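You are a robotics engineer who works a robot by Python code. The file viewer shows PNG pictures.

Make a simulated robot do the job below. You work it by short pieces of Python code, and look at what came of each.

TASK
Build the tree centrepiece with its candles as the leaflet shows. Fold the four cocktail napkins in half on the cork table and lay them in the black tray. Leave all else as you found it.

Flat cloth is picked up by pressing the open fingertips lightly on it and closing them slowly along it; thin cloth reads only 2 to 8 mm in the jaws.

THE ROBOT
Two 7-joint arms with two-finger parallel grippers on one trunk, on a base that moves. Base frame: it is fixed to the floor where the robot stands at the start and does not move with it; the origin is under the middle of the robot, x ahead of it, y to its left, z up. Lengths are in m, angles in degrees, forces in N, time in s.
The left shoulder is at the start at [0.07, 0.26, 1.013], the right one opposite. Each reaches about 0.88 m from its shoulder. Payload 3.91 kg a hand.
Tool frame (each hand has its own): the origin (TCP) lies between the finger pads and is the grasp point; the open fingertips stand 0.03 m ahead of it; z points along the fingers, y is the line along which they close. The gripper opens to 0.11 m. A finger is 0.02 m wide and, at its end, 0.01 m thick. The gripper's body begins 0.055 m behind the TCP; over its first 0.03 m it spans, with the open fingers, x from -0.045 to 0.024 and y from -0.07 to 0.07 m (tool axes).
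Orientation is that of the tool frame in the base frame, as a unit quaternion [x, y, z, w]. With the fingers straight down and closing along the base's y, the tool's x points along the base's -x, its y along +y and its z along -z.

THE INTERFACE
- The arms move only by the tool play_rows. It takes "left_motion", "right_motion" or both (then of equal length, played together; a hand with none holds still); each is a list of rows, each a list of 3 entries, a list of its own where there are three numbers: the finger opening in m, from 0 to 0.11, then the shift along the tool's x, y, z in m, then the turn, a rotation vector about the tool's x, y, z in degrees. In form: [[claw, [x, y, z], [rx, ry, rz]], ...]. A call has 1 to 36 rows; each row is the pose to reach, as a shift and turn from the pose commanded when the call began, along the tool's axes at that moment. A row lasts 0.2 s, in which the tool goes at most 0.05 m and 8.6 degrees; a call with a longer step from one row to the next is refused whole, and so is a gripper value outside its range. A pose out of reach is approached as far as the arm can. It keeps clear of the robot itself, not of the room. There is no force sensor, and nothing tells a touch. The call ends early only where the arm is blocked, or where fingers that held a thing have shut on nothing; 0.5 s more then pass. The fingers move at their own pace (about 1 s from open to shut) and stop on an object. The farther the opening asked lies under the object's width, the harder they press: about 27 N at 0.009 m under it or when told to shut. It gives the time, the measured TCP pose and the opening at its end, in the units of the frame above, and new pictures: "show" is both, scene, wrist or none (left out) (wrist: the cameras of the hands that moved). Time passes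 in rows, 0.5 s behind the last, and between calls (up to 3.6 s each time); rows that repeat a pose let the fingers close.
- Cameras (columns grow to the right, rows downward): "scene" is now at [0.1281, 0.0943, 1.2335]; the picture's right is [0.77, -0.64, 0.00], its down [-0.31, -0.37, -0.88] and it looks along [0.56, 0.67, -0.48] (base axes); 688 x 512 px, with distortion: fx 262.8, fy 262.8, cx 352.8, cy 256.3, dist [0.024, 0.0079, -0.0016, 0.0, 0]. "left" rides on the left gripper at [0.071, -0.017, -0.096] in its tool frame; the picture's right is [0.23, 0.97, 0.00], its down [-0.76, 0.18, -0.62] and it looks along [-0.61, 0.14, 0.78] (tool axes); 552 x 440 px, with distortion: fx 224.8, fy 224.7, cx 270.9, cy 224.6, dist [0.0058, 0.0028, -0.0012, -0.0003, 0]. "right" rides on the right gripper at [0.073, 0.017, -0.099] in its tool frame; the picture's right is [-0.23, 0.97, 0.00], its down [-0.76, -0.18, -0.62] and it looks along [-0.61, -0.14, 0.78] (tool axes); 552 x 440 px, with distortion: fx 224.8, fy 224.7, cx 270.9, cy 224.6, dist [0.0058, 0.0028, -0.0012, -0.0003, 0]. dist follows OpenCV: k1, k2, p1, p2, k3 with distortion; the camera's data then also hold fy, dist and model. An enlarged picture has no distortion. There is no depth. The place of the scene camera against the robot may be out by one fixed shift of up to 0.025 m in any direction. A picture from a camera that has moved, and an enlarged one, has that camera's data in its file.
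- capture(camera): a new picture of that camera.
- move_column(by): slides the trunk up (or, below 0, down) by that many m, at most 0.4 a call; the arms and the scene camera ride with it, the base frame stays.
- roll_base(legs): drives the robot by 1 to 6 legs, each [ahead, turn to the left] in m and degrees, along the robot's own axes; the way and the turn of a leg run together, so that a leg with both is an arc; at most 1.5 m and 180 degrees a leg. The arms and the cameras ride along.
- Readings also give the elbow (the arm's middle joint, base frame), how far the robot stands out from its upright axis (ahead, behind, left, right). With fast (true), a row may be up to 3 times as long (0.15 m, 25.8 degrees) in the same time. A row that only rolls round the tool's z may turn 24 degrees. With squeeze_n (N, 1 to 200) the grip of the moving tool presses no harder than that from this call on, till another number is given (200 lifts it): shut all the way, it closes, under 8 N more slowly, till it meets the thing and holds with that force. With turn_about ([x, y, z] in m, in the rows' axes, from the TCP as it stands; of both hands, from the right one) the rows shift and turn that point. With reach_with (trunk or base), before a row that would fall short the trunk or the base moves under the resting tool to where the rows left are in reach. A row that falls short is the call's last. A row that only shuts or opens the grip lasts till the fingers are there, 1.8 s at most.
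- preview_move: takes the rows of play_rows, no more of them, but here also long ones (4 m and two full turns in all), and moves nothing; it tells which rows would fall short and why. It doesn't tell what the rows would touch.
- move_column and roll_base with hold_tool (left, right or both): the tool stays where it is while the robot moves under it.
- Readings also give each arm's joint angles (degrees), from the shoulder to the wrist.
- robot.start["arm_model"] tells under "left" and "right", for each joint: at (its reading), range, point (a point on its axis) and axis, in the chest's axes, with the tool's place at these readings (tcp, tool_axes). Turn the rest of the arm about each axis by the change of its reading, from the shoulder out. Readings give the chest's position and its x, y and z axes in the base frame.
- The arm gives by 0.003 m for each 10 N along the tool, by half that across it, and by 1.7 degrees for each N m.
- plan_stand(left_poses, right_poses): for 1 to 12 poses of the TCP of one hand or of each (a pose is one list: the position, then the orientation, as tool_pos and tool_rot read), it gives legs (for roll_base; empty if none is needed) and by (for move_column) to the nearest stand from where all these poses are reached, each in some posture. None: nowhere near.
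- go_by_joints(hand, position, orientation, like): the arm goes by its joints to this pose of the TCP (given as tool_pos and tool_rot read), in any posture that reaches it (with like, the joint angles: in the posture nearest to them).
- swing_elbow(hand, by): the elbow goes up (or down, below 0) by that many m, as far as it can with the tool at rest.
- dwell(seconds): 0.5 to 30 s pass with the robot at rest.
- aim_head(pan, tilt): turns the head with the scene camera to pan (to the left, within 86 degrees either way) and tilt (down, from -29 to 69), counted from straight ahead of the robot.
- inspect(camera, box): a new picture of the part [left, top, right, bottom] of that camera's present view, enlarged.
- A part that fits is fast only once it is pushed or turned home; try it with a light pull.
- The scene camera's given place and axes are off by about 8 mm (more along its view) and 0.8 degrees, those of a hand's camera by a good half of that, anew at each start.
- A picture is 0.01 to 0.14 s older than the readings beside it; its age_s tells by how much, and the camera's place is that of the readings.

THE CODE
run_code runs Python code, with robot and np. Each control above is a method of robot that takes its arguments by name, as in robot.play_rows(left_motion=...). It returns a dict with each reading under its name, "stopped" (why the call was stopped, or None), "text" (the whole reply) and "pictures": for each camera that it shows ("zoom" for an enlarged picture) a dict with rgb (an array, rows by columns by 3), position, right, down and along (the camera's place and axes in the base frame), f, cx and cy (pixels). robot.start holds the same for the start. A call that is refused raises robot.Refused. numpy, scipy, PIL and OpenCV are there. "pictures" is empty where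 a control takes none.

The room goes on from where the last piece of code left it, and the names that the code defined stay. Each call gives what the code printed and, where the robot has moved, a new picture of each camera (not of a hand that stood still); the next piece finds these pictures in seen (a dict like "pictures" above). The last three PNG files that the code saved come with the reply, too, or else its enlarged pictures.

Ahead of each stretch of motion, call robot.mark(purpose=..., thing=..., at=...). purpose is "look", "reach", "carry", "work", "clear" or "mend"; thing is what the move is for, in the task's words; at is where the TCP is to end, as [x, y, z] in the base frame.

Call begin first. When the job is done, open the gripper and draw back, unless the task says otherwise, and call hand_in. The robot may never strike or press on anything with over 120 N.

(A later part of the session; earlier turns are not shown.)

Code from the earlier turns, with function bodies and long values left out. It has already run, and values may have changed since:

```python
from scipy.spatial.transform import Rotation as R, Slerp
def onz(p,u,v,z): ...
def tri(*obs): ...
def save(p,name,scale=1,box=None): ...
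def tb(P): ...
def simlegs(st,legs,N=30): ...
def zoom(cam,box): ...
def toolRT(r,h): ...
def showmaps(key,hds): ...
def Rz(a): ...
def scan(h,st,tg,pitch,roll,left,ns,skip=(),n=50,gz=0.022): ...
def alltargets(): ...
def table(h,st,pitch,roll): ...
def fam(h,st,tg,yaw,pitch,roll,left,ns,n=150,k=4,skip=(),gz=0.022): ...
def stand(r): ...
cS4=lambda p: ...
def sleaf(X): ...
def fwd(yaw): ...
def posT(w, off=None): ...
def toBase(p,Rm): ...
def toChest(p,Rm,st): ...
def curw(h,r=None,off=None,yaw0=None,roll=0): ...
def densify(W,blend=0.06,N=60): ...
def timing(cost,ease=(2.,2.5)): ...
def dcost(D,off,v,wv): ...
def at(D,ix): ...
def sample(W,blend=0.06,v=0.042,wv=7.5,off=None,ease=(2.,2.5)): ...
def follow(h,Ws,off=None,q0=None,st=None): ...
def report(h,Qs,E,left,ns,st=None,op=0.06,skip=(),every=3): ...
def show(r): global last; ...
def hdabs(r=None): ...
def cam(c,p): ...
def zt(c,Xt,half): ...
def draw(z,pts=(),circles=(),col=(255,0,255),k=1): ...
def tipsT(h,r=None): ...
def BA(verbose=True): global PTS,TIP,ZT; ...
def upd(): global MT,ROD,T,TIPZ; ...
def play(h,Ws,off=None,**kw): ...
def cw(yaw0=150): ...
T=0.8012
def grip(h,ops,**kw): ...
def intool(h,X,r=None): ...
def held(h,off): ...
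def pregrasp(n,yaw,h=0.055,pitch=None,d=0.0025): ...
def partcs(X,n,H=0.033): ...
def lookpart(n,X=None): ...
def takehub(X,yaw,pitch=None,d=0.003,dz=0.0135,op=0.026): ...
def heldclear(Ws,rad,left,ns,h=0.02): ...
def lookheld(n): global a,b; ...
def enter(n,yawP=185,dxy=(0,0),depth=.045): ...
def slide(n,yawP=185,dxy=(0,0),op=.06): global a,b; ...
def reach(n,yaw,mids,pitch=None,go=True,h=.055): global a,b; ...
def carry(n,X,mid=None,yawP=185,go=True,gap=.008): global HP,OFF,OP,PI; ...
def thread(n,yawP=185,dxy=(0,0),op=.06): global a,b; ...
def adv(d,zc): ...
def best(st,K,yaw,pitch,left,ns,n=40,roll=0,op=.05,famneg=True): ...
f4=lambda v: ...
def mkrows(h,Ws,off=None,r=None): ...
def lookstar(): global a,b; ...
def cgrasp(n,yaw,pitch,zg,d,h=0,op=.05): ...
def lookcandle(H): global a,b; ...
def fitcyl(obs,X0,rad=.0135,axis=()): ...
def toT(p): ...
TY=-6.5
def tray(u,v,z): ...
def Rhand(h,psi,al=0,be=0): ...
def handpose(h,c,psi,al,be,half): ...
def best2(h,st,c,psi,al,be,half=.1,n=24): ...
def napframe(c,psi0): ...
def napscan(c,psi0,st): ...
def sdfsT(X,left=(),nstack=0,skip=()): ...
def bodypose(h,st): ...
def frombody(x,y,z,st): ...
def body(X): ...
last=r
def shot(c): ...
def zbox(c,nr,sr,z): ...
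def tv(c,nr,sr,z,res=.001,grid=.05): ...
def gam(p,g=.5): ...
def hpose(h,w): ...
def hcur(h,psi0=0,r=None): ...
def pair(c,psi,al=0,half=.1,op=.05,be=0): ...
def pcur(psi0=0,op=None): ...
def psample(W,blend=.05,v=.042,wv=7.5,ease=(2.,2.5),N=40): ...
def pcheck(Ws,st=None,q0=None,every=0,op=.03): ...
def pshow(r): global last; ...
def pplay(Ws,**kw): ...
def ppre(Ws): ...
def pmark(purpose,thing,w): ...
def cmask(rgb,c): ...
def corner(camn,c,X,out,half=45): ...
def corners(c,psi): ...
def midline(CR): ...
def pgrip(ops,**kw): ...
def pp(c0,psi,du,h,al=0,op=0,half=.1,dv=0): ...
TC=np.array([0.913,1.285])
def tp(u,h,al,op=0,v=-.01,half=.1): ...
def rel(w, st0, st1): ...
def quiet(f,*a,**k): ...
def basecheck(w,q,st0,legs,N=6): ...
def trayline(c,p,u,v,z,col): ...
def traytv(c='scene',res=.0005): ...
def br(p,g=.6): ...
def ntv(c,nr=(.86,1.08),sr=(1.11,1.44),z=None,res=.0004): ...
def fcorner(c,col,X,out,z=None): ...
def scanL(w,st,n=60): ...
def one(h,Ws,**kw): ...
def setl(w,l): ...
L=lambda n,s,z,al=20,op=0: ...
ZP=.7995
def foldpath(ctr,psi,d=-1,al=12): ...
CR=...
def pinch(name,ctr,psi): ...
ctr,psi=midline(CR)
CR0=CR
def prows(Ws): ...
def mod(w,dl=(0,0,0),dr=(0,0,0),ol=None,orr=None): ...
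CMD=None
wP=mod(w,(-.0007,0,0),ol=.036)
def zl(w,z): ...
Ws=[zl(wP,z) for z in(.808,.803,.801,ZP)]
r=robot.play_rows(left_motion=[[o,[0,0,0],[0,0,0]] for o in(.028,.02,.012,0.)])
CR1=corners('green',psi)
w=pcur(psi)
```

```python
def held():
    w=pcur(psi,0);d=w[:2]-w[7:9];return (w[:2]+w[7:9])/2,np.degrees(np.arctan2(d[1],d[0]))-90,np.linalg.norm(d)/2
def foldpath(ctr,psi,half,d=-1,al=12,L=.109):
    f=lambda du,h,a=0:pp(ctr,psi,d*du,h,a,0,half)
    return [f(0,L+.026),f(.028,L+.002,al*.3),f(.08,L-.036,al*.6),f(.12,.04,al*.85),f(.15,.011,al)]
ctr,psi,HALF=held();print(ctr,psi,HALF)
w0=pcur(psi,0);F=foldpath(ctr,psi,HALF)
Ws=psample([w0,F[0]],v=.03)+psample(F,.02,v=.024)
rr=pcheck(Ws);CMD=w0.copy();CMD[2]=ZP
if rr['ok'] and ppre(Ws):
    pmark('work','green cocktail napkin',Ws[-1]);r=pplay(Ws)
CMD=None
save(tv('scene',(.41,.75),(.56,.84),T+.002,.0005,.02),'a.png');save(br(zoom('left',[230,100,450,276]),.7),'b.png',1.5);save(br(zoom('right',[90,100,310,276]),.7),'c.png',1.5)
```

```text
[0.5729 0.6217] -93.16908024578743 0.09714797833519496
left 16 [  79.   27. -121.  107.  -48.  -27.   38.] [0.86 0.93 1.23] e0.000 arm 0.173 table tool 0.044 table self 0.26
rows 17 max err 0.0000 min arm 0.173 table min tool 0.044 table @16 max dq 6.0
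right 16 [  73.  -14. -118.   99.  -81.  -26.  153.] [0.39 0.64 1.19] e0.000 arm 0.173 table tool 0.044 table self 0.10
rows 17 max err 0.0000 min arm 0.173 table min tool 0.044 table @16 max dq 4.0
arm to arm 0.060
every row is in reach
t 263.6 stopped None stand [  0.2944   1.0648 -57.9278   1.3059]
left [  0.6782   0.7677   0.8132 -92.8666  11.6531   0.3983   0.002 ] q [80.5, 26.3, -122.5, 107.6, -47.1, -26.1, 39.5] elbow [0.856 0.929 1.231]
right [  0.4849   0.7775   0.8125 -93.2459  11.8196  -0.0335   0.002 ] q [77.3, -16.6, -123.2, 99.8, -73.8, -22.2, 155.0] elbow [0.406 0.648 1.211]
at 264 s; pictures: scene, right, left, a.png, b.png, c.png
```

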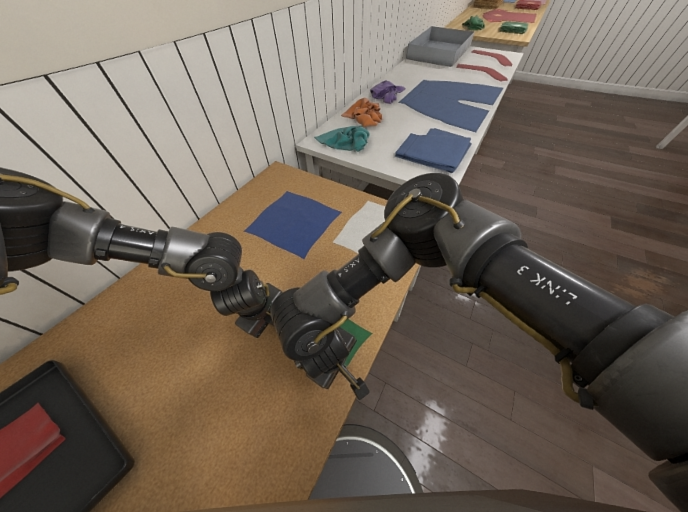

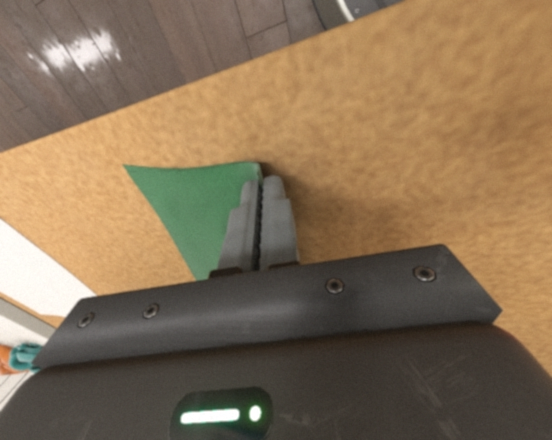

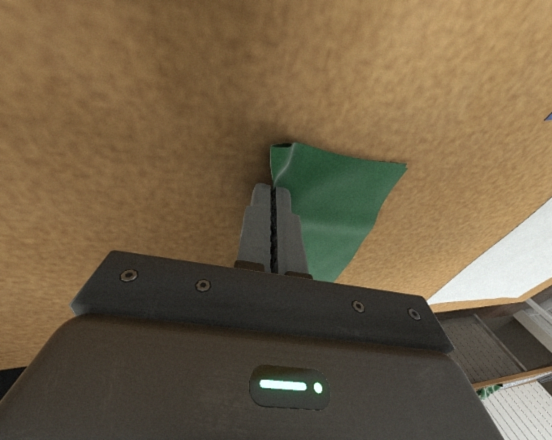

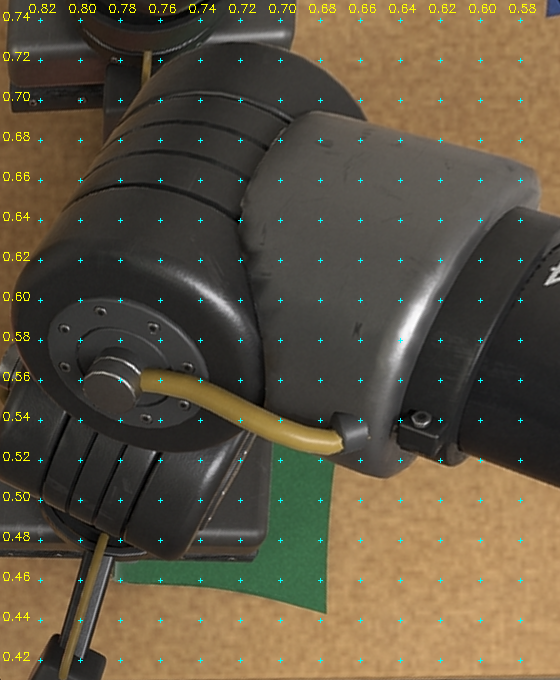

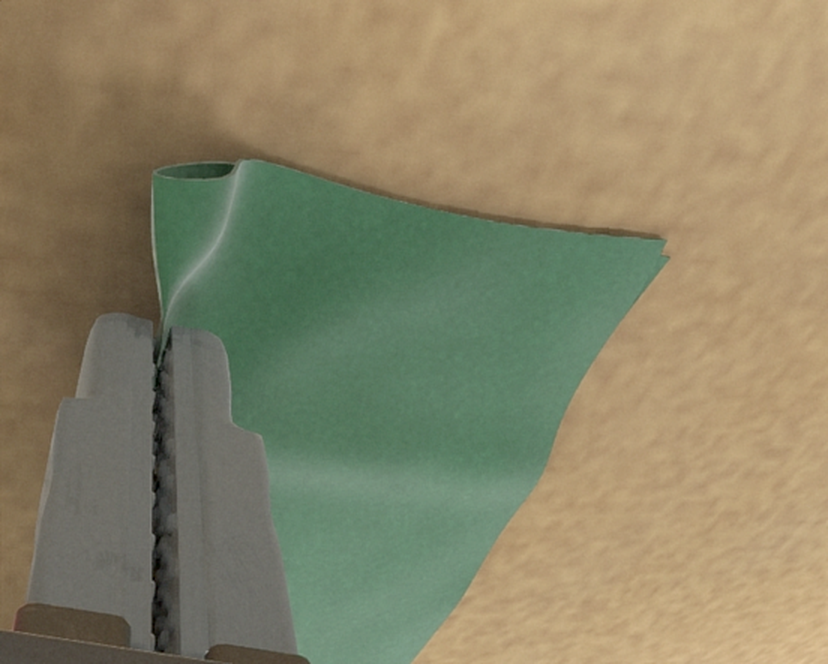

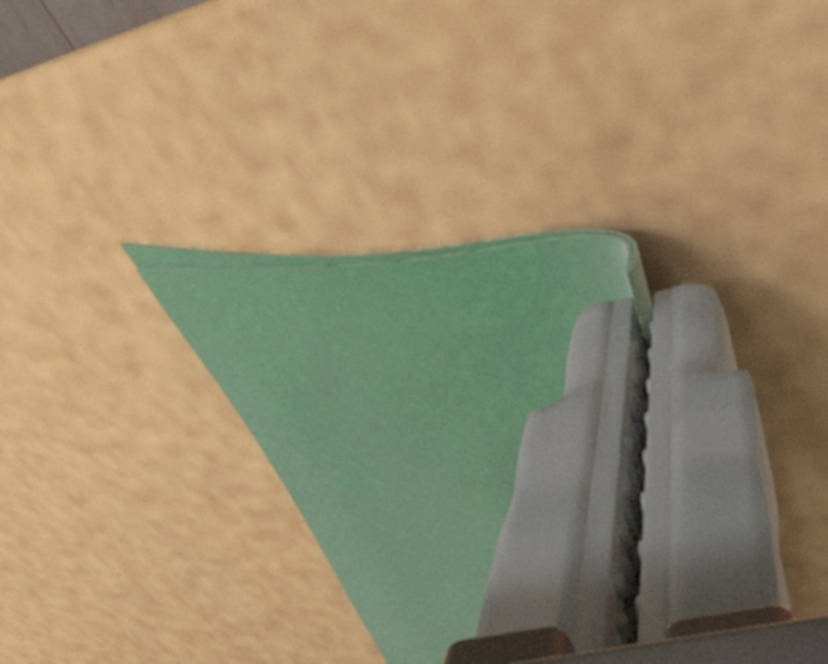

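```python
ZF=.8062
def laypath(ue,h0,half,v=0,L=.109,al=(32,30,30,29,28),hend=.015):
    # ue: where the free edges are to lie; h0: height of what they lie on
    u=ue-.006;f=lambda u_,h,a:tp(u_,h0+h,a,0,v,half)
    return [f(u+.024,L+.04,al[0]),f(u,L,al[1]),f(u-.047,L-.037,al[2]),f(u-.083,.04,al[3]),f(u-.112,hend,al[4])]
st0=stand(last);w0=pcur(psi,0);Lp=laypath(.122,.003,HALF,v=.005)
for hd in(4,7,10):
    print('=====',hd);st1=np.r_[st0[:2],hd,st0[3]];wr=rel(Lp[0],st1,st0);print(wr.round(3))
    up=pp(ctr,psi,-.11,.13,14,0,HALF)
    Ws=psample([w0,up,wr],.06,v=.04);r=pcheck(Ws);basecheck(wr,r,st0,[[0,hd-st0[2]]],N=20)
    r2=pcheck(psample(Lp,.02,v=.022),st1,r,every=5);print(r['ok'],r2['ok'])
```

```text
===== 4
[  0.926   0.53    0.958 -68.428  32.      0.      0.      0.746   0.458   0.958 -68.428  32.      0.      0.   ]
left 13 [  89.   21. -116.   55.  -40.   -2.   30.] [0.84 0.9  1.29] e0.000 arm 0.188 leaf tool 0.177 table self 0.29
rows 14 max err 0.0000 min arm 0.188 leaf min tool 0.061 table @0 max dq 8.0
right 13 [ 66. -21. -44.  25. -17. -67. -20.] [0.42 0.67 1.19] e0.001 arm 0.290 table tool 0.177 table self 0.15
rows 14 max err 0.0006 min arm 0.189 table min tool 0.060 table @0 max dq 47.0
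arm to arm 0.071
base end [0.294 1.065 4.   ] arm 0.116 left wall tool 0.051 left wall
left 0 [  89.   22. -116.   56.  -39.   -2.   30.] [0.7  1.47 1.28] e0.000 arm 0.153 leaf tool 0.121 wall self 0.29
5 [  84.   29. -117.   71.  -35.  -12.   32.] [0.68 1.51 1.25] e0.000 arm 0.117 leaf tool 0.072 tray self 0.31
10 [  79.   33. -119.   80.  -31.  -20.   32.] [0.65 1.54 1.23] e0.000 arm 0.081 leaf tool 0.041 tray self 0.31
rows 11 max err 0.0000 min arm 0.081 leaf min tool 0.041 tray @10 max dq 4.0
right 0 [ 65. -21. -44.  26. -17. -67. -19.] [0.69 0.99 1.18] e0.000 arm 0.167 leaf tool 0.140 wall self 0.15
5 [ 52. -16. -51.  44. -17. -74. -12.] [0.67 0.96 1.1 ] e0.000 arm 0.130 leaf tool 0.072 tray self 0.14
10 [ 44. -14. -57.  52. -16. -76.  -8.] [0.64 0.95 1.06] e0.000 arm 0.093 leaf tool 0.041 tray self 0.12
rows 11 max err 0.0001 min arm 0.093 leaf min tool 0.041 tray @10 max dq 5.0
arm to arm 0.088
True True
===== 7
[  0.897   0.498   0.958 -71.428  32.      0.      0.      0.713   0.436   0.958 -71.428  32.      0.      0.   ]
left 13 [  88.   15. -116.   49.  -40.    2.   28.] [0.81 0.87 1.28] e0.000 arm 0.188 leaf tool 0.177 table self 0.28
rows 14 max err 0.0000 min arm 0.188 leaf min tool 0.060 table @0 max dq 9.0
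right 13 [ 77. -21. -65.  11. -46. -47.  17.] [0.43 0.67 1.24] e0.000 arm 0.290 table tool 0.177 table self 0.16
rows 14 max err 0.0000 min arm 0.189 table min tool 0.060 table @0 max dq 50.0
arm to arm 0.071
base end [0.294 1.065 7.   ] arm 0.115 left wall tool 0.051 left wall
left 0 [  88.   16. -116.   50.  -39.    1.   28.] [0.69 1.45 1.28] e0.000 arm 0.146 leaf tool 0.121 wall self 0.28
5 [  83.   24. -116.   66.  -35.  -10.   31.] [0.67 1.5  1.25] e0.000 arm 0.112 leaf tool 0.072 tray self 0.30
10 [  79.   29. -118.   76.  -31.  -18.   32.] [0.65 1.53 1.22] e0.000 arm 0.076 leaf tool 0.041 tray self 0.30
rows 11 max err 0.0000 min arm 0.076 leaf min tool 0.041 tray @10 max dq 4.0
right 0 [ 76. -21. -66.  12. -47. -47.  19.] [0.71 1.02 1.24] e0.000 arm 0.181 leaf tool 0.140 wall self 0.16
5 [ 67. -15. -75.  34. -56. -52.  40.] [0.71 0.98 1.18] e0.000 arm 0.165 leaf tool 0.072 tray self 0.17
10 [ 60. -13. -78.  43. -57. -57.  48.] [0.7  0.97 1.13] e0.000 arm 0.115 leaf tool 0.041 tray self 0.16
rows 11 max err 0.0000 min arm 0.115 leaf min tool 0.041 tray @10 max dq 6.0
arm to arm 0.088
True True
===== 10
[  0.867   0.467   0.958 -74.428  32.      0.      0.      0.68    0.415   0.958 -74.428  32.      0.      0.   ]
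left 13 [  87.    9. -117.   41.  -40.    6.   26.] [0.78 0.84 1.28] e0.000 arm 0.188 leaf tool 0.177 table self 0.26
rows 14 max err 0.0000 min arm 0.188 leaf min tool 0.060 table @0 max dq 10.0
right 13 [  85.  -21. -126.   22.  -58.   -0.   69.] [0.43 0.66 1.26] e0.002 arm 0.290 table tool 0.177 table self 0.16
rows 14 max err 0.0016 min arm 0.189 table min tool 0.060 table @0 max dq 13.0
arm to arm 0.069
base end [ 0.294  1.065 10.   ] arm 0.116 left wall tool 0.051 left wall
left 0 [  87.    9. -117.   42.  -39.    5.   26.] [0.68 1.43 1.27] e0.000 arm 0.137 leaf tool 0.121 wall self 0.26
5 [  83.   19. -116.   61.  -36.   -8.   29.] [0.66 1.49 1.25] e0.000 arm 0.106 leaf tool 0.072 tray self 0.28
10 [  78.   24. -118.   72.  -32.  -16.   30.] [0.64 1.52 1.22] e0.000 arm 0.071 leaf tool 0.041 tray self 0.29
rows 11 max err 0.0000 min arm 0.071 leaf min tool 0.041 tray @10 max dq 5.0
right 0 [  84.  -21. -121.   20.  -59.   -4.   66.] [0.72 1.04 1.25] e0.001 arm 0.181 leaf tool 0.141 wall self 0.16
5 [  80.  -16. -117.   41.  -60.  -18.   77.] [0.73 1.01 1.23] e0.000 arm 0.157 leaf tool 0.072 tray self 0.18
10 [  75.  -16. -117.   49.  -61.  -24.   85.] [0.72 1.01 1.2 ] e0.000 arm 0.101 leaf tool 0.041 tray self 0.17
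rows 11 max err 0.0010 min arm 0.101 leaf min tool 0.041 tray @10 max dq 7.0
arm to arm 0.072
True True
at 264 s; pictures: none, as the robot has not moved
```

```python
Lp=laypath(.120,.003,HALF,v=.003,al=(40,36,32,29,27));Lp[0]=tp(.134,.152,40,0,.003,HALF)
for hd in(9,11):
    print('=====',hd);st1=np.r_[st0[:2],hd,st0[3]];wr=rel(Lp[0],st1,st0)
    up=pp(ctr,psi,-.11,.13,16,0,HALF)
    Ws=psample([w0,up,wr],.06,v=.04);r=pcheck(Ws);basecheck(wr,r,st0,[[0,hd-st0[2]]],N=20)
    r2=pcheck(psample(Lp,.02,v=.022),st1,r,every=5);print(r['ok'],r2['ok']);ppre(Ws)
```

```text
===== 9
left 13 [  87.   18. -114.   59.  -32.   -9.   27.] [0.83 0.88 1.27] e0.000 arm 0.188 leaf tool 0.170 table self 0.28
rows 14 max err 0.0000 min arm 0.188 leaf min tool 0.060 table @0 max dq 7.0
right 13 [  89.  -20. -135.   39.  -54.   -7.   86.] [0.42 0.65 1.28] e0.000 arm 0.272 table tool 0.170 table self 0.17
rows 14 max err 0.0000 min arm 0.188 table min tool 0.059 table @0 max dq 10.0
arm to arm 0.071
base end [0.294 1.065 9.   ] arm 0.135 left leaf tool 0.070 left wall
left 0 [  86.   18. -114.   58.  -32.   -9.   27.] [0.67 1.48 1.27] e0.000 arm 0.131 leaf tool 0.135 tray self 0.28
5 [  82.   22. -116.   67.  -34.  -13.   30.] [0.65 1.5  1.24] e0.000 arm 0.101 leaf tool 0.063 tray self 0.29
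9 [  78.   25. -117.   73.  -33.  -16.   31.] [0.64 1.52 1.22] e0.000 arm 0.073 leaf tool 0.041 tray self 0.30
rows 10 max err 0.0000 min arm 0.073 leaf min tool 0.041 tray @9 max dq 3.0
right 0 [  89.  -20. -135.   39.  -54.   -7.   86.] [0.72 1.02 1.28] e0.000 arm 0.183 leaf tool 0.135 tray self 0.17
5 [  83.  -20. -133.   46.  -55.   -9.   91.] [0.72 1.02 1.24] e0.000 arm 0.128 leaf tool 0.065 tray self 0.17
9 [  79.  -20. -132.   50.  -55.  -12.   94.] [0.71 1.02 1.22] e0.000 arm 0.088 leaf tool 0.041 tray self 0.16
rows 10 max err 0.0000 min arm 0.088 leaf min tool 0.041 tray @9 max dq 3.0
arm to arm 0.085
True True
every row is in reach
===== 11
left 13 [  86.   15. -114.   55.  -32.   -7.   26.] [0.81 0.87 1.27] e0.000 arm 0.188 leaf tool 0.170 table self 0.27
rows 14 max err 0.0000 min arm 0.188 leaf min tool 0.060 table @0 max dq 8.0
right 13 [  91.  -17. -134.   45.  -55.  -10.   88.] [0.41 0.64 1.29] e0.000 arm 0.272 table tool 0.170 table self 0.18
rows 14 max err 0.0000 min arm 0.188 table min tool 0.059 table @0 max dq 9.0
arm to arm 0.071
base end [ 0.294  1.065 11.   ] arm 0.131 left leaf tool 0.070 left wall
left 0 [  86.   15. -114.   54.  -32.   -7.   26.] [0.66 1.47 1.27] e0.000 arm 0.127 leaf tool 0.135 tray self 0.27
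5 [  81.   19. -116.   64.  -34.  -11.   29.] [0.65 1.5  1.24] e0.000 arm 0.098 leaf tool 0.063 tray self 0.28
9 [  78.   22. -117.   70.  -34.  -15.   30.] [0.63 1.52 1.22] e0.000 arm 0.070 leaf tool 0.041 tray self 0.29
rows 10 max err 0.0000 min arm 0.070 leaf min tool 0.041 tray @9 max dq 3.0
right 0 [  90.  -17. -134.   44.  -55.  -10.   88.] [0.74 1.02 1.28] e0.000 arm 0.189 leaf tool 0.135 tray self 0.18
5 [  84.  -17. -132.   50.  -56.  -11.   93.] [0.73 1.02 1.25] e0.000 arm 0.131 leaf tool 0.065 tray self 0.18
9 [  80.  -17. -131.   54.  -56.  -14.   97.] [0.73 1.02 1.23] e0.000 arm 0.090 leaf tool 0.041 tray self 0.17
rows 10 max err 0.0000 min arm 0.090 leaf min tool 0.041 tray @9 max dq 2.0
arm to arm 0.083
True True
every row is in reach
at 264 s; pictures: scene
```

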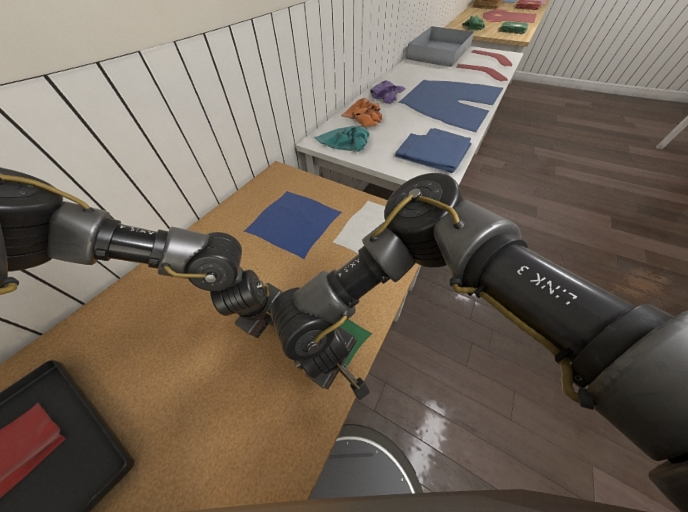

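```python
hd=11;st1=np.r_[st0[:2],hd,st0[3]];wr=rel(Lp[0],st1,st0)
Ws=psample([w0,pp(ctr,psi,-.115,.145,16,0,HALF),wr],.05,v=.036);rr=pcheck(Ws)
if rr['ok'] and ppre(Ws):
    pmark('carry','green cocktail napkin',Lp[-1]);r=pplay(Ws)
    if not r['stopped']:
        r=robot.roll_base(legs=[[0,hd-stand(last)[2]]]);pshow(r)
save(br(zt('scene',tray(.06,0,.85),65),.7),'a.png',1.5);save(br(shot('left'),.7),'b.png',1.5);save(br(shot('right'),.7),'c.png',1.5)
```

```text
left 15 [  86.   15. -114.   55.  -32.   -7.   26.] [0.81 0.87 1.27] e0.000 arm 0.188 leaf tool 0.170 table self 0.27
rows 16 max err 0.0000 min arm 0.187 table min tool 0.059 table @0 max dq 7.0
right 15 [  91.  -17. -134.   45.  -55.   -9.   89.] [0.41 0.64 1.29] e0.000 arm 0.272 table tool 0.170 table self 0.18
rows 16 max err 0.0000 min arm 0.187 table min tool 0.058 table @0 max dq 8.0
arm to arm 0.071
every row is in reach
t 267.4 stopped None stand [  0.2941   1.0644 -57.9278   1.3064]
left [  0.8512   0.4619   0.959  -76.0294  40.0052  -0.305    0.002 ] q [86.1, 15.0, -112.7, 54.9, -32.1, -7.6, 25.6] elbow [0.808 0.867 1.269]
right [  0.665    0.4131   0.9581 -75.2743  39.7838  -0.1674   0.002 ] q [87.3, -14.0, -120.3, 41.8, -59.1, -19.3, 78.0] elbow [0.401 0.625 1.274]
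t 271.0 stopped None stand [ 0.2944  1.0642 11.3324  1.3064]
left [ 1.055   1.3716  0.9599 -6.2703 39.9652 -0.3091  0.002 ] q [86.1, 14.9, -112.5, 55.0, -32.5, -8.1, 26.0] elbow [0.662 1.474 1.269]
right [ 1.035   1.1806  0.9579 -6.1668 39.8638  0.0243  0.002 ] q [87.2, -14.0, -120.2, 41.7, -59.1, -19.4, 77.8] elbow [0.743 1.009 1.273]
at 272 s; pictures: scene, right, left, a.png, b.png, c.png
```

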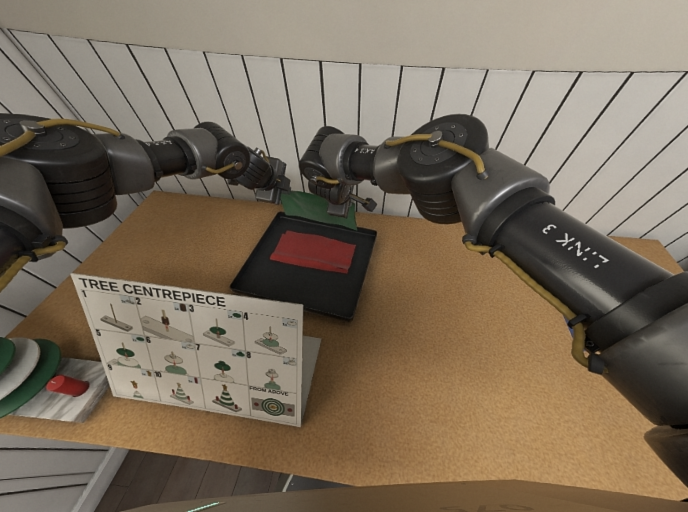

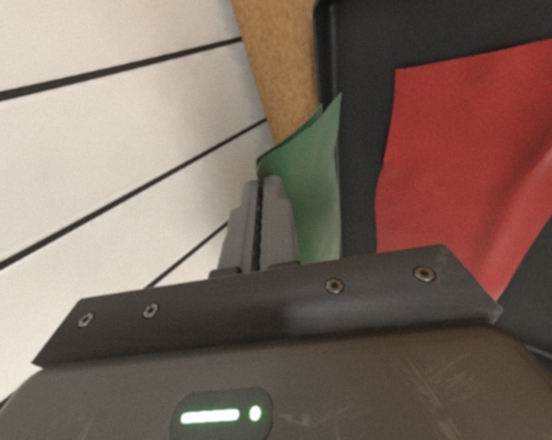

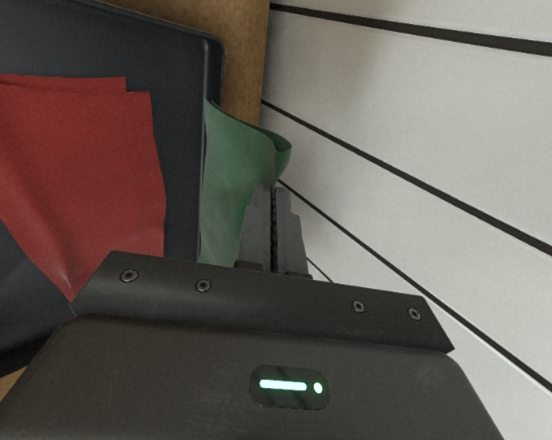

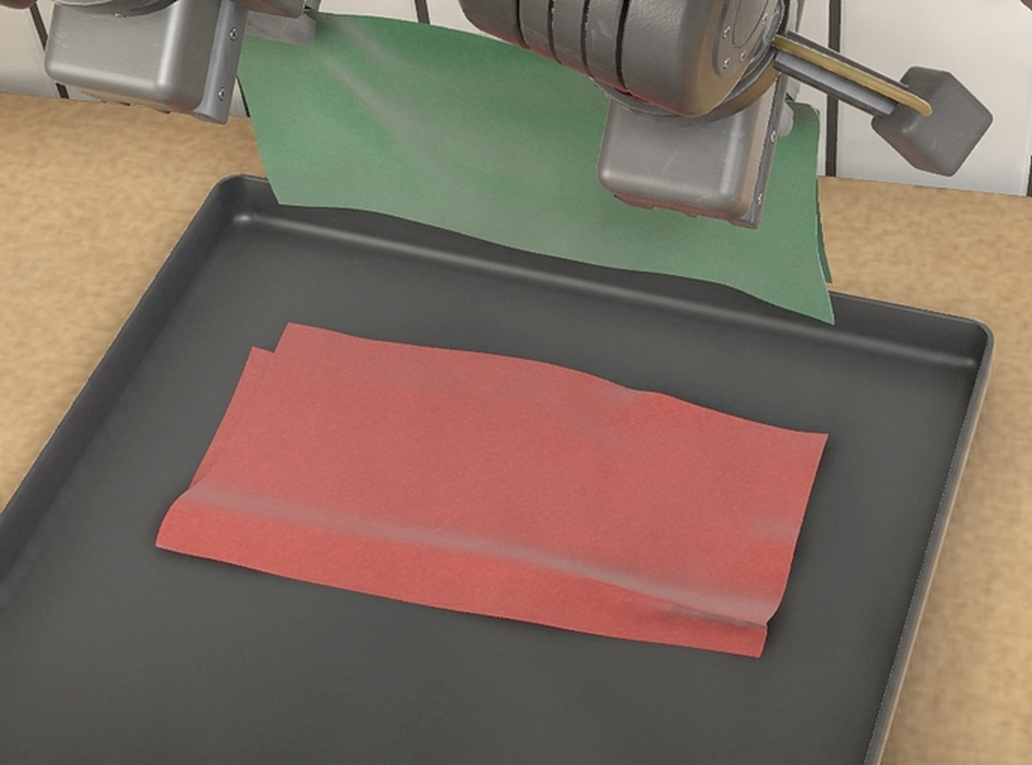

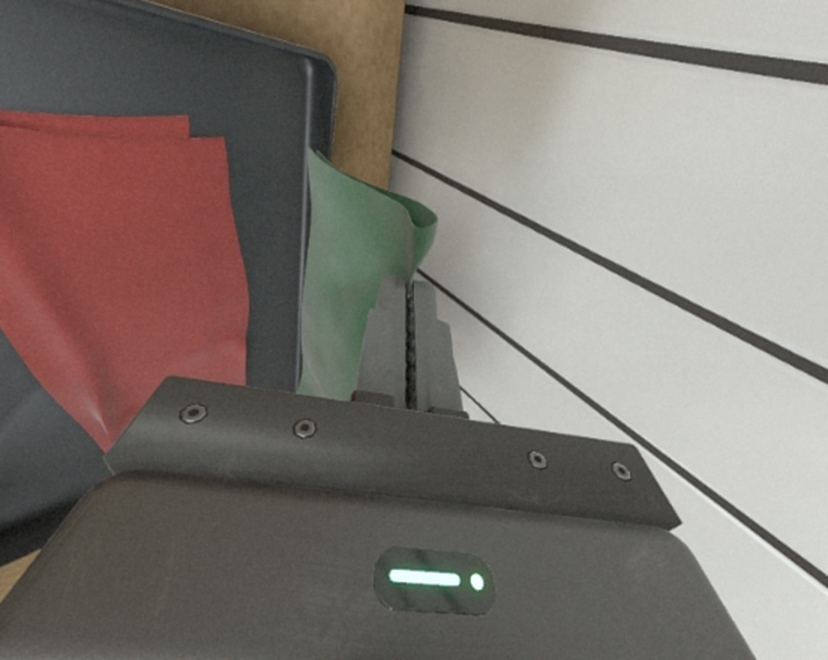

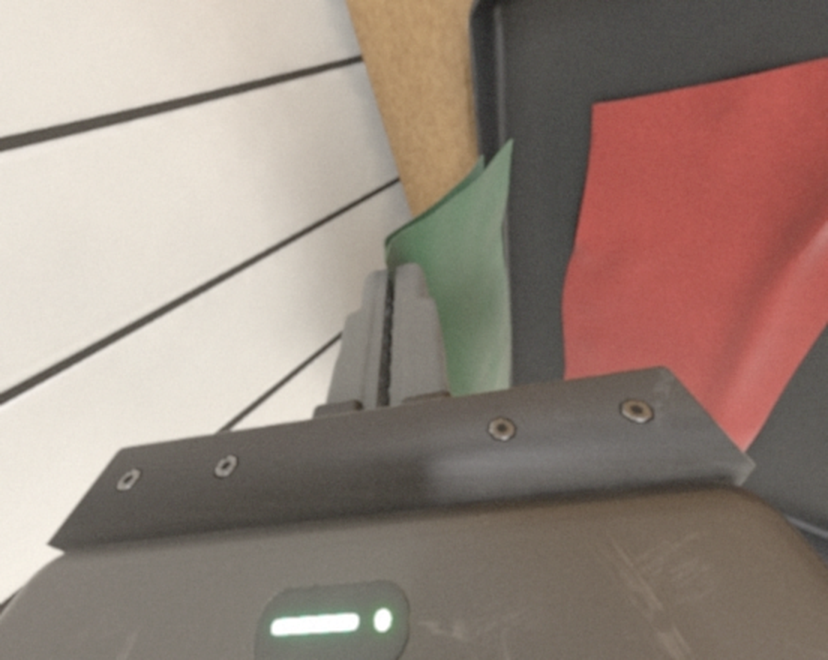

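```python
def tuv(X):X=np.array(X);d=X-[*TC,0];return np.array([d@fwd(TY),d@fwd(TY+90),X[2]-ZF])
zs=zt('scene',tray(.06,0,.85),65);pl=shot('left');pr=shot('right')
for a,(p,b) in(((279,204),(pl,(310,148))),((834,324),(pr,(513,138))),((831,283),(pr,(484,156)))):
    X,e=tri((zs,a[0]/1.5,a[1]/1.5),(p,b[0]/1.5,b[1]/1.5));print(tuv(tb(X)).round(4),np.round(e,4))
w=pcur(TY);print(tuv(w[:3]),tuv(w[7:10]))
# red: right end of pleat, left crease end
for a in((290,323),(251,347),(828,434),(156,546),(760,657)):print(tuv(tb(onz(zs,a[0]/1.5,a[1]/1.5,ZF+.001))).round(3))
X,e=tri((zs,767/1.5,625/1.5),(pl,104/1.5,455/1.5));print(tuv(tb(X)),e)
```

```text
[0.137  0.1344 0.0401] [0.003 0.003]
[ 0.1382 -0.1156  0.0299] [0.0005 0.0005]
[ 0.152  -0.11    0.0396] [0.0001 0.0001]
[0.1313 0.1021 0.1537] [ 0.1331 -0.0899  0.1517]
[0.101 0.123 0.001]
[0.083 0.133 0.001]
[ 0.102 -0.122  0.001]
[-0.028  0.124  0.001]
[-0.015 -0.126  0.001]
[-0.0081 -0.1234  0.0057] [0.004786291817812095, 0.004786291817812236]
at 272 s; pictures: 594_zoom.png
```

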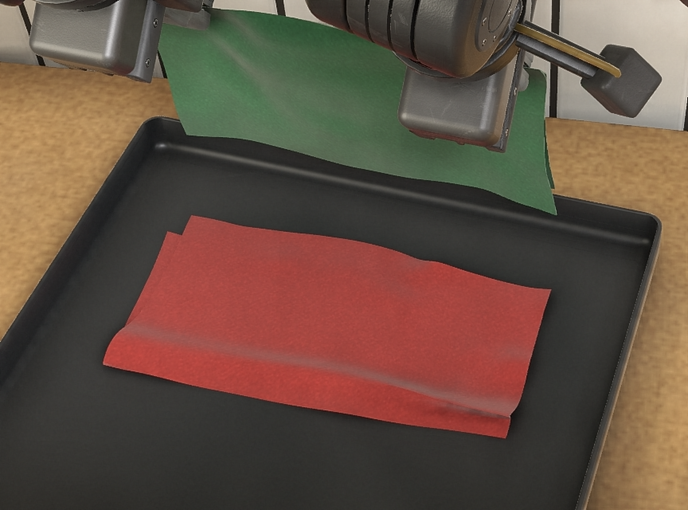

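```python
HALF=.0972
Lp=[pcur(TY,0)]+[tp(u,h,a,0,0,HALF) for u,h,a in((.116,.118,37),(.069,.080,33),(.032,.045,30),(.003,.019,28))]
Ws=psample(Lp,.02,v=.022);rr=pcheck(Ws)
if rr['ok'] and ppre(Ws):r=pplay(Ws)
save(br(zoom('left',[220,90,420,250]),.7),'b.png',1.5);save(br(zoom('right',[120,90,320,250]),.7),'c.png',1.5);save(br(zt('scene',tray(.06,0,.81),60),.7),'a.png',1.5)
```

```text
left 9 [  78.   22. -116.   71.  -33.  -16.   29.] [0.63 1.52 1.22] e0.000 arm 0.067 leaf tool 0.042 tray self 0.29
rows 10 max err 0.0000 min arm 0.067 leaf min tool 0.042 tray @9 max dq 3.0
right 9 [  76.  -13. -119.   53.  -61.  -25.   89.] [0.73 1.   1.2 ] e0.000 arm 0.100 leaf tool 0.042 tray self 0.18
rows 10 max err 0.0000 min arm 0.100 leaf min tool 0.042 tray @9 max dq 2.0
arm to arm 0.086
every row is in reach
t 274.4 stopped None stand [ 0.2943  1.0646 11.299   1.3073]
left [ 0.927   1.3809  0.8251 -6.3971 27.9593  0.344   0.002 ] q [77.3, 22.3, -115.5, 70.4, -33.1, -15.7, 28.8] elbow [0.631 1.517 1.215]
right [ 0.9048  1.1879  0.8249 -6.574  27.9641 -0.3     0.002 ] q [75.7, -13.5, -118.4, 52.6, -61.3, -24.7, 88.3] elbow [0.731 1.004 1.204]
at 274 s; pictures: scene, right, left, b.png, c.png, a.png
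```

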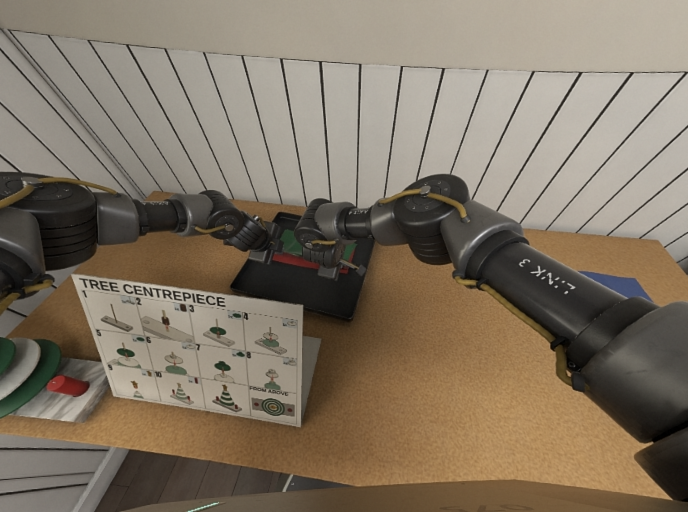

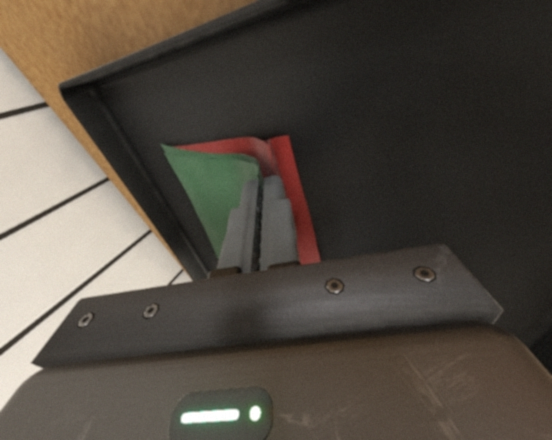

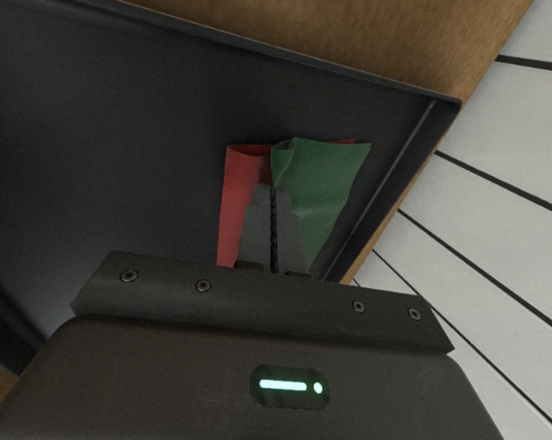

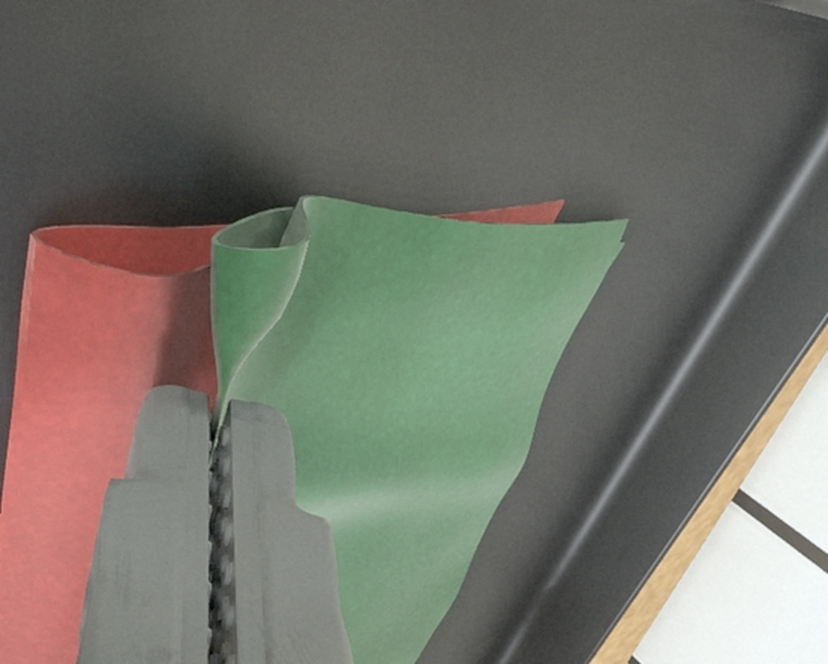

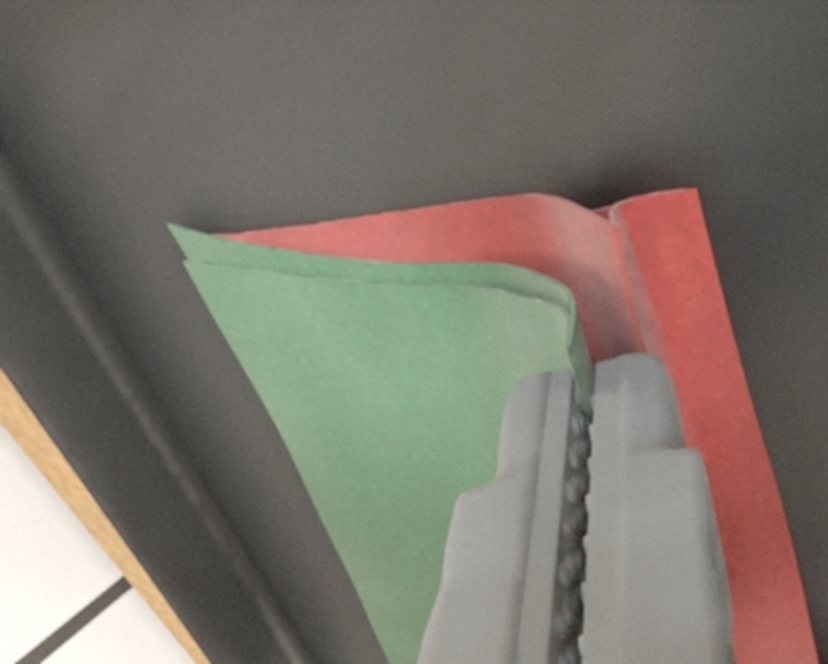

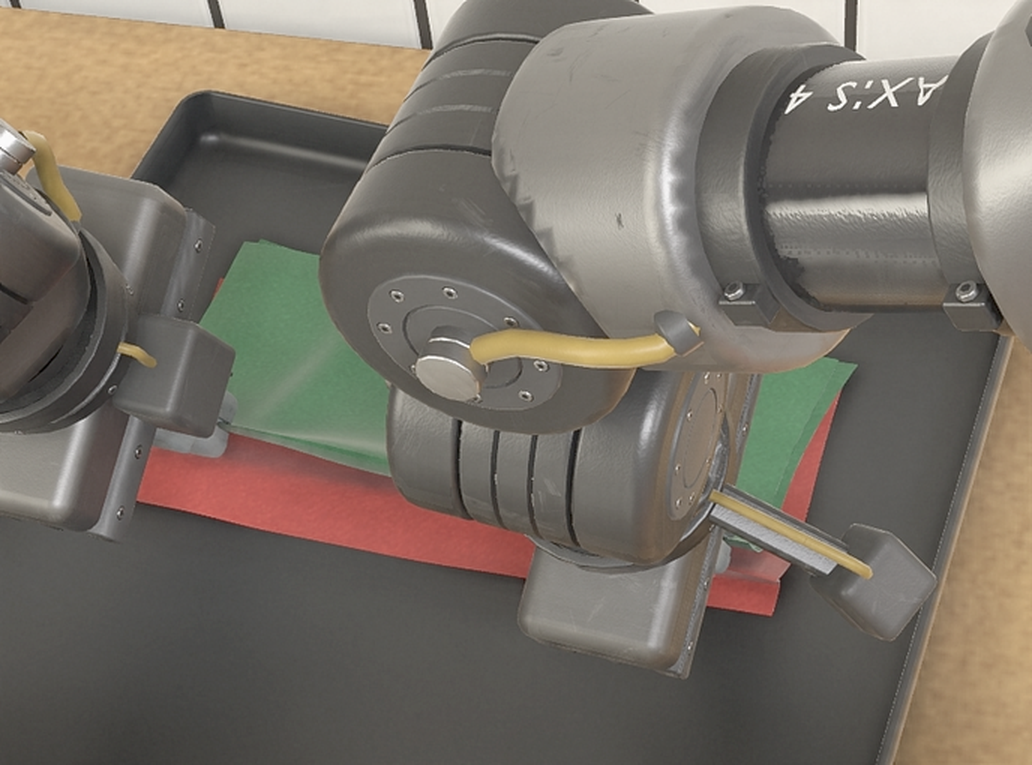

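```python
def mast(P):
    m=9
    for n,s,h in P:
        c,sn=np.cos(np.radians(h)),np.sin(np.radians(h));m=min(m,.408-max(n+x*c-y*sn for x in(-.07,-.21) for y in(-.1,.1)))
    return m
def legdist(P):return min(np.hypot(P[:,0]-a,P[:,1]-b).min() for a,b in((.45,.2),(.44,1.91)))
OP=.04
st0=stand(last);w0=pcur(TY,0);cw_,pw=napframe('white',-90)
def release(u,h,al,v,half):return [tp(u-.003,h+.001,al,.02,v,half),tp(u-.005,h+.003,al,.022,v,half)]
for legs in([[-.09,-97],[.29,20]],[[-.10,-99],[.305,26]],[[-.10,-99],[.33,26]]):
    print('=====',legs);P=simlegs(st0[:3],legs);st1=np.r_[P[-1],st0[3]];print('mast',round(mast(P),3),'legs',round(legdist(P),2))
    hov=pp(cw_,pw,0,.07,op=OP);wr=rel(hov,st1,st0);Rl=release(.003,.019,28,0,HALF)
    Ws=Rl+psample([Rl[-1],tp(-.02,.075,24,.034,0,HALF),wr],.03,v=.035);r=pcheck(Ws);basecheck(wr,r,st0,legs,N=15)
    F=foldpath(cw_,pw,.1);r2=pcheck(psample([hov,pp(cw_,pw,0,0)]+F,.02),st1,r,every=0);print(r['ok'],r2['ok'])
```

```text
===== [[-0.09, -97], [0.29, 20]]
mast 0.044 legs 0.65
left 8 [  86.    6. -117.   59.  -63.   10.   30.] [0.68 1.42 1.26] e0.000 arm 0.128 leaf tool 0.082 tray self 0.25
rows 9 max err 0.0000 min arm 0.066 leaf min tool 0.043 tray @0 max dq 7.0
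right 8 [  80.    3. -102.   74.  -75.   -7.   98.] [0.78 0.91 1.23] e0.000 arm 0.140 leaf tool 0.082 tray self 0.24
rows 9 max err 0.0000 min arm 0.098 leaf min tool 0.043 tray @0 max dq 5.0
arm to arm 0.067
base end [  0.302   0.833 -65.701] arm 0.128 left leaf tool 0.082 right tray
left 10 [  78.   32. -117.  104.  -50.  -26.   40.] [0.86 0.65 1.22] e0.000 arm 0.173 table tool 0.044 table self 0.29
rows 11 max err 0.0000 min arm 0.173 table min tool 0.044 table @10 max dq 14.0
right 10 [  70.  -11. -111.   90.  -81.  -29.  131.] [0.33 0.39 1.17] e0.000 arm 0.173 table tool 0.044 table self 0.15
rows 11 max err 0.0000 min arm 0.173 table min tool 0.044 table @10 max dq 8.0
arm to arm 0.067
True True
===== [[-0.1, -99], [0.305, 26]]
mast 0.048 legs 0.64
left 8 [  85.   -0. -119.   53.  -64.   13.   27.] [0.69 1.38 1.26] e0.000 arm 0.126 leaf tool 0.091 tray self 0.23
rows 9 max err 0.0000 min arm 0.066 leaf min tool 0.043 tray @0 max dq 7.0
right 8 [  79.    9. -102.   82.  -75.   -9.  103.] [0.78 0.87 1.23] e0.000 arm 0.153 leaf tool 0.084 tray self 0.26
rows 9 max err 0.0000 min arm 0.098 leaf min tool 0.043 tray @0 max dq 6.0
arm to arm 0.063
base end [  0.305   0.827 -61.701] arm 0.126 left leaf tool 0.082 left tray
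left 10 [  78.   27. -117.  102.  -50.  -25.   39.] [0.86 0.66 1.22] e0.000 arm 0.173 table tool 0.044 table self 0.29
rows 11 max err 0.0000 min arm 0.173 table min tool 0.044 table @10 max dq 15.0
right 10 [  71.   -8. -112.   95.  -82.  -29.  137.] [0.34 0.38 1.17] e0.000 arm 0.173 table tool 0.044 table self 0.14
rows 11 max err 0.0000 min arm 0.173 table min tool 0.044 table @10 max dq 8.0
arm to arm 0.062
True True
===== [[-0.1, -99], [0.33, 26]]
mast 0.042 legs 0.62
left 8 [  86.    4. -116.   64.  -64.    8.   32.] [0.68 1.41 1.26] e0.000 arm 0.129 leaf tool 0.082 tray self 0.25
rows 9 max err 0.0000 min arm 0.066 leaf min tool 0.043 tray @0 max dq 7.0
right 8 [  79.   10. -101.   88.  -76.  -11.  108.] [0.78 0.86 1.23] e0.000 arm 0.132 leaf tool 0.085 tray self 0.26
rows 9 max err 0.0000 min arm 0.098 leaf min tool 0.043 tray @0 max dq 7.0
arm to arm 0.068
base end [  0.311   0.804 -61.701] arm 0.129 left leaf tool 0.082 left tray
left 10 [  77.   28. -117.  106.  -51.  -28.   42.] [0.87 0.64 1.22] e0.000 arm 0.173 table tool 0.044 table self 0.27
rows 11 max err 0.0000 min arm 0.173 table min tool 0.044 table @10 max dq 13.0
right 10 [  71.  -11. -114.   98.  -82.  -28.  143.] [0.36 0.36 1.18] e0.000 arm 0.173 table tool 0.044 table self 0.12
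rows 11 max err 0.0000 min arm 0.173 table min tool 0.044 table @10 max dq 8.0
arm to arm 0.067
True True
at 274 s; pictures: none, as the robot has not moved
```

```python
OP=.036;legs=[[-.10,-99],[.305,26]];st1=np.r_[simlegs(st0[:3],legs)[-1],st0[3]]
hov=pp(cw_,pw,0,.07,op=OP);wr=rel(hov,st1,st0);Rl=release(.003,.019,28,0,HALF)
Ws=Rl+psample([Rl[-1],tp(-.02,.075,24,.034,0,HALF),wr],.03,v=.035);rr=pcheck(Ws)
if rr['ok'] and ppre(Ws):
    pmark('clear','green cocktail napkin',Ws[-1]);r=pplay(Ws)
save(br(zt('scene',tray(.04,0,.81),60),.7),'a.png',1.5);save(br(shot('left'),.7),'b.png',1.5);save(br(shot('right'),.7),'c.png',1.5)
```

```text
left 8 [  85.   -0. -119.   53.  -64.   13.   27.] [0.69 1.38 1.26] e0.000 arm 0.126 leaf tool 0.091 tray self 0.23
rows 9 max err 0.0000 min arm 0.066 leaf min tool 0.043 tray @0 max dq 7.0
right 8 [  79.    9. -102.   82.  -75.   -9.  103.] [0.78 0.87 1.23] e0.000 arm 0.153 leaf tool 0.084 tray self 0.26
rows 9 max err 0.0000 min arm 0.098 leaf min tool 0.043 tray @0 max dq 6.0
arm to arm 0.063
every row is in reach
t 276.7 stopped None stand [ 0.294   1.0651 11.3039  1.3061]
left [  0.88     1.2781   0.871  -18.7949  -0.0801  -0.2432   0.0343] q [84.8, -0.2, -117.3, 52.6, -64.9, 11.7, 26.5] elbow [0.686 1.379 1.258]
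right [  0.8158   1.0885   0.8713 -18.7955   0.1631   0.3234   0.0343] q [81.9, 8.9, -106.3, 83.6, -71.5, -6.4, 105.1] elbow [0.785 0.868 1.244]
at 277 s; pictures: scene, right, left, a.png, b.png, c.png
```

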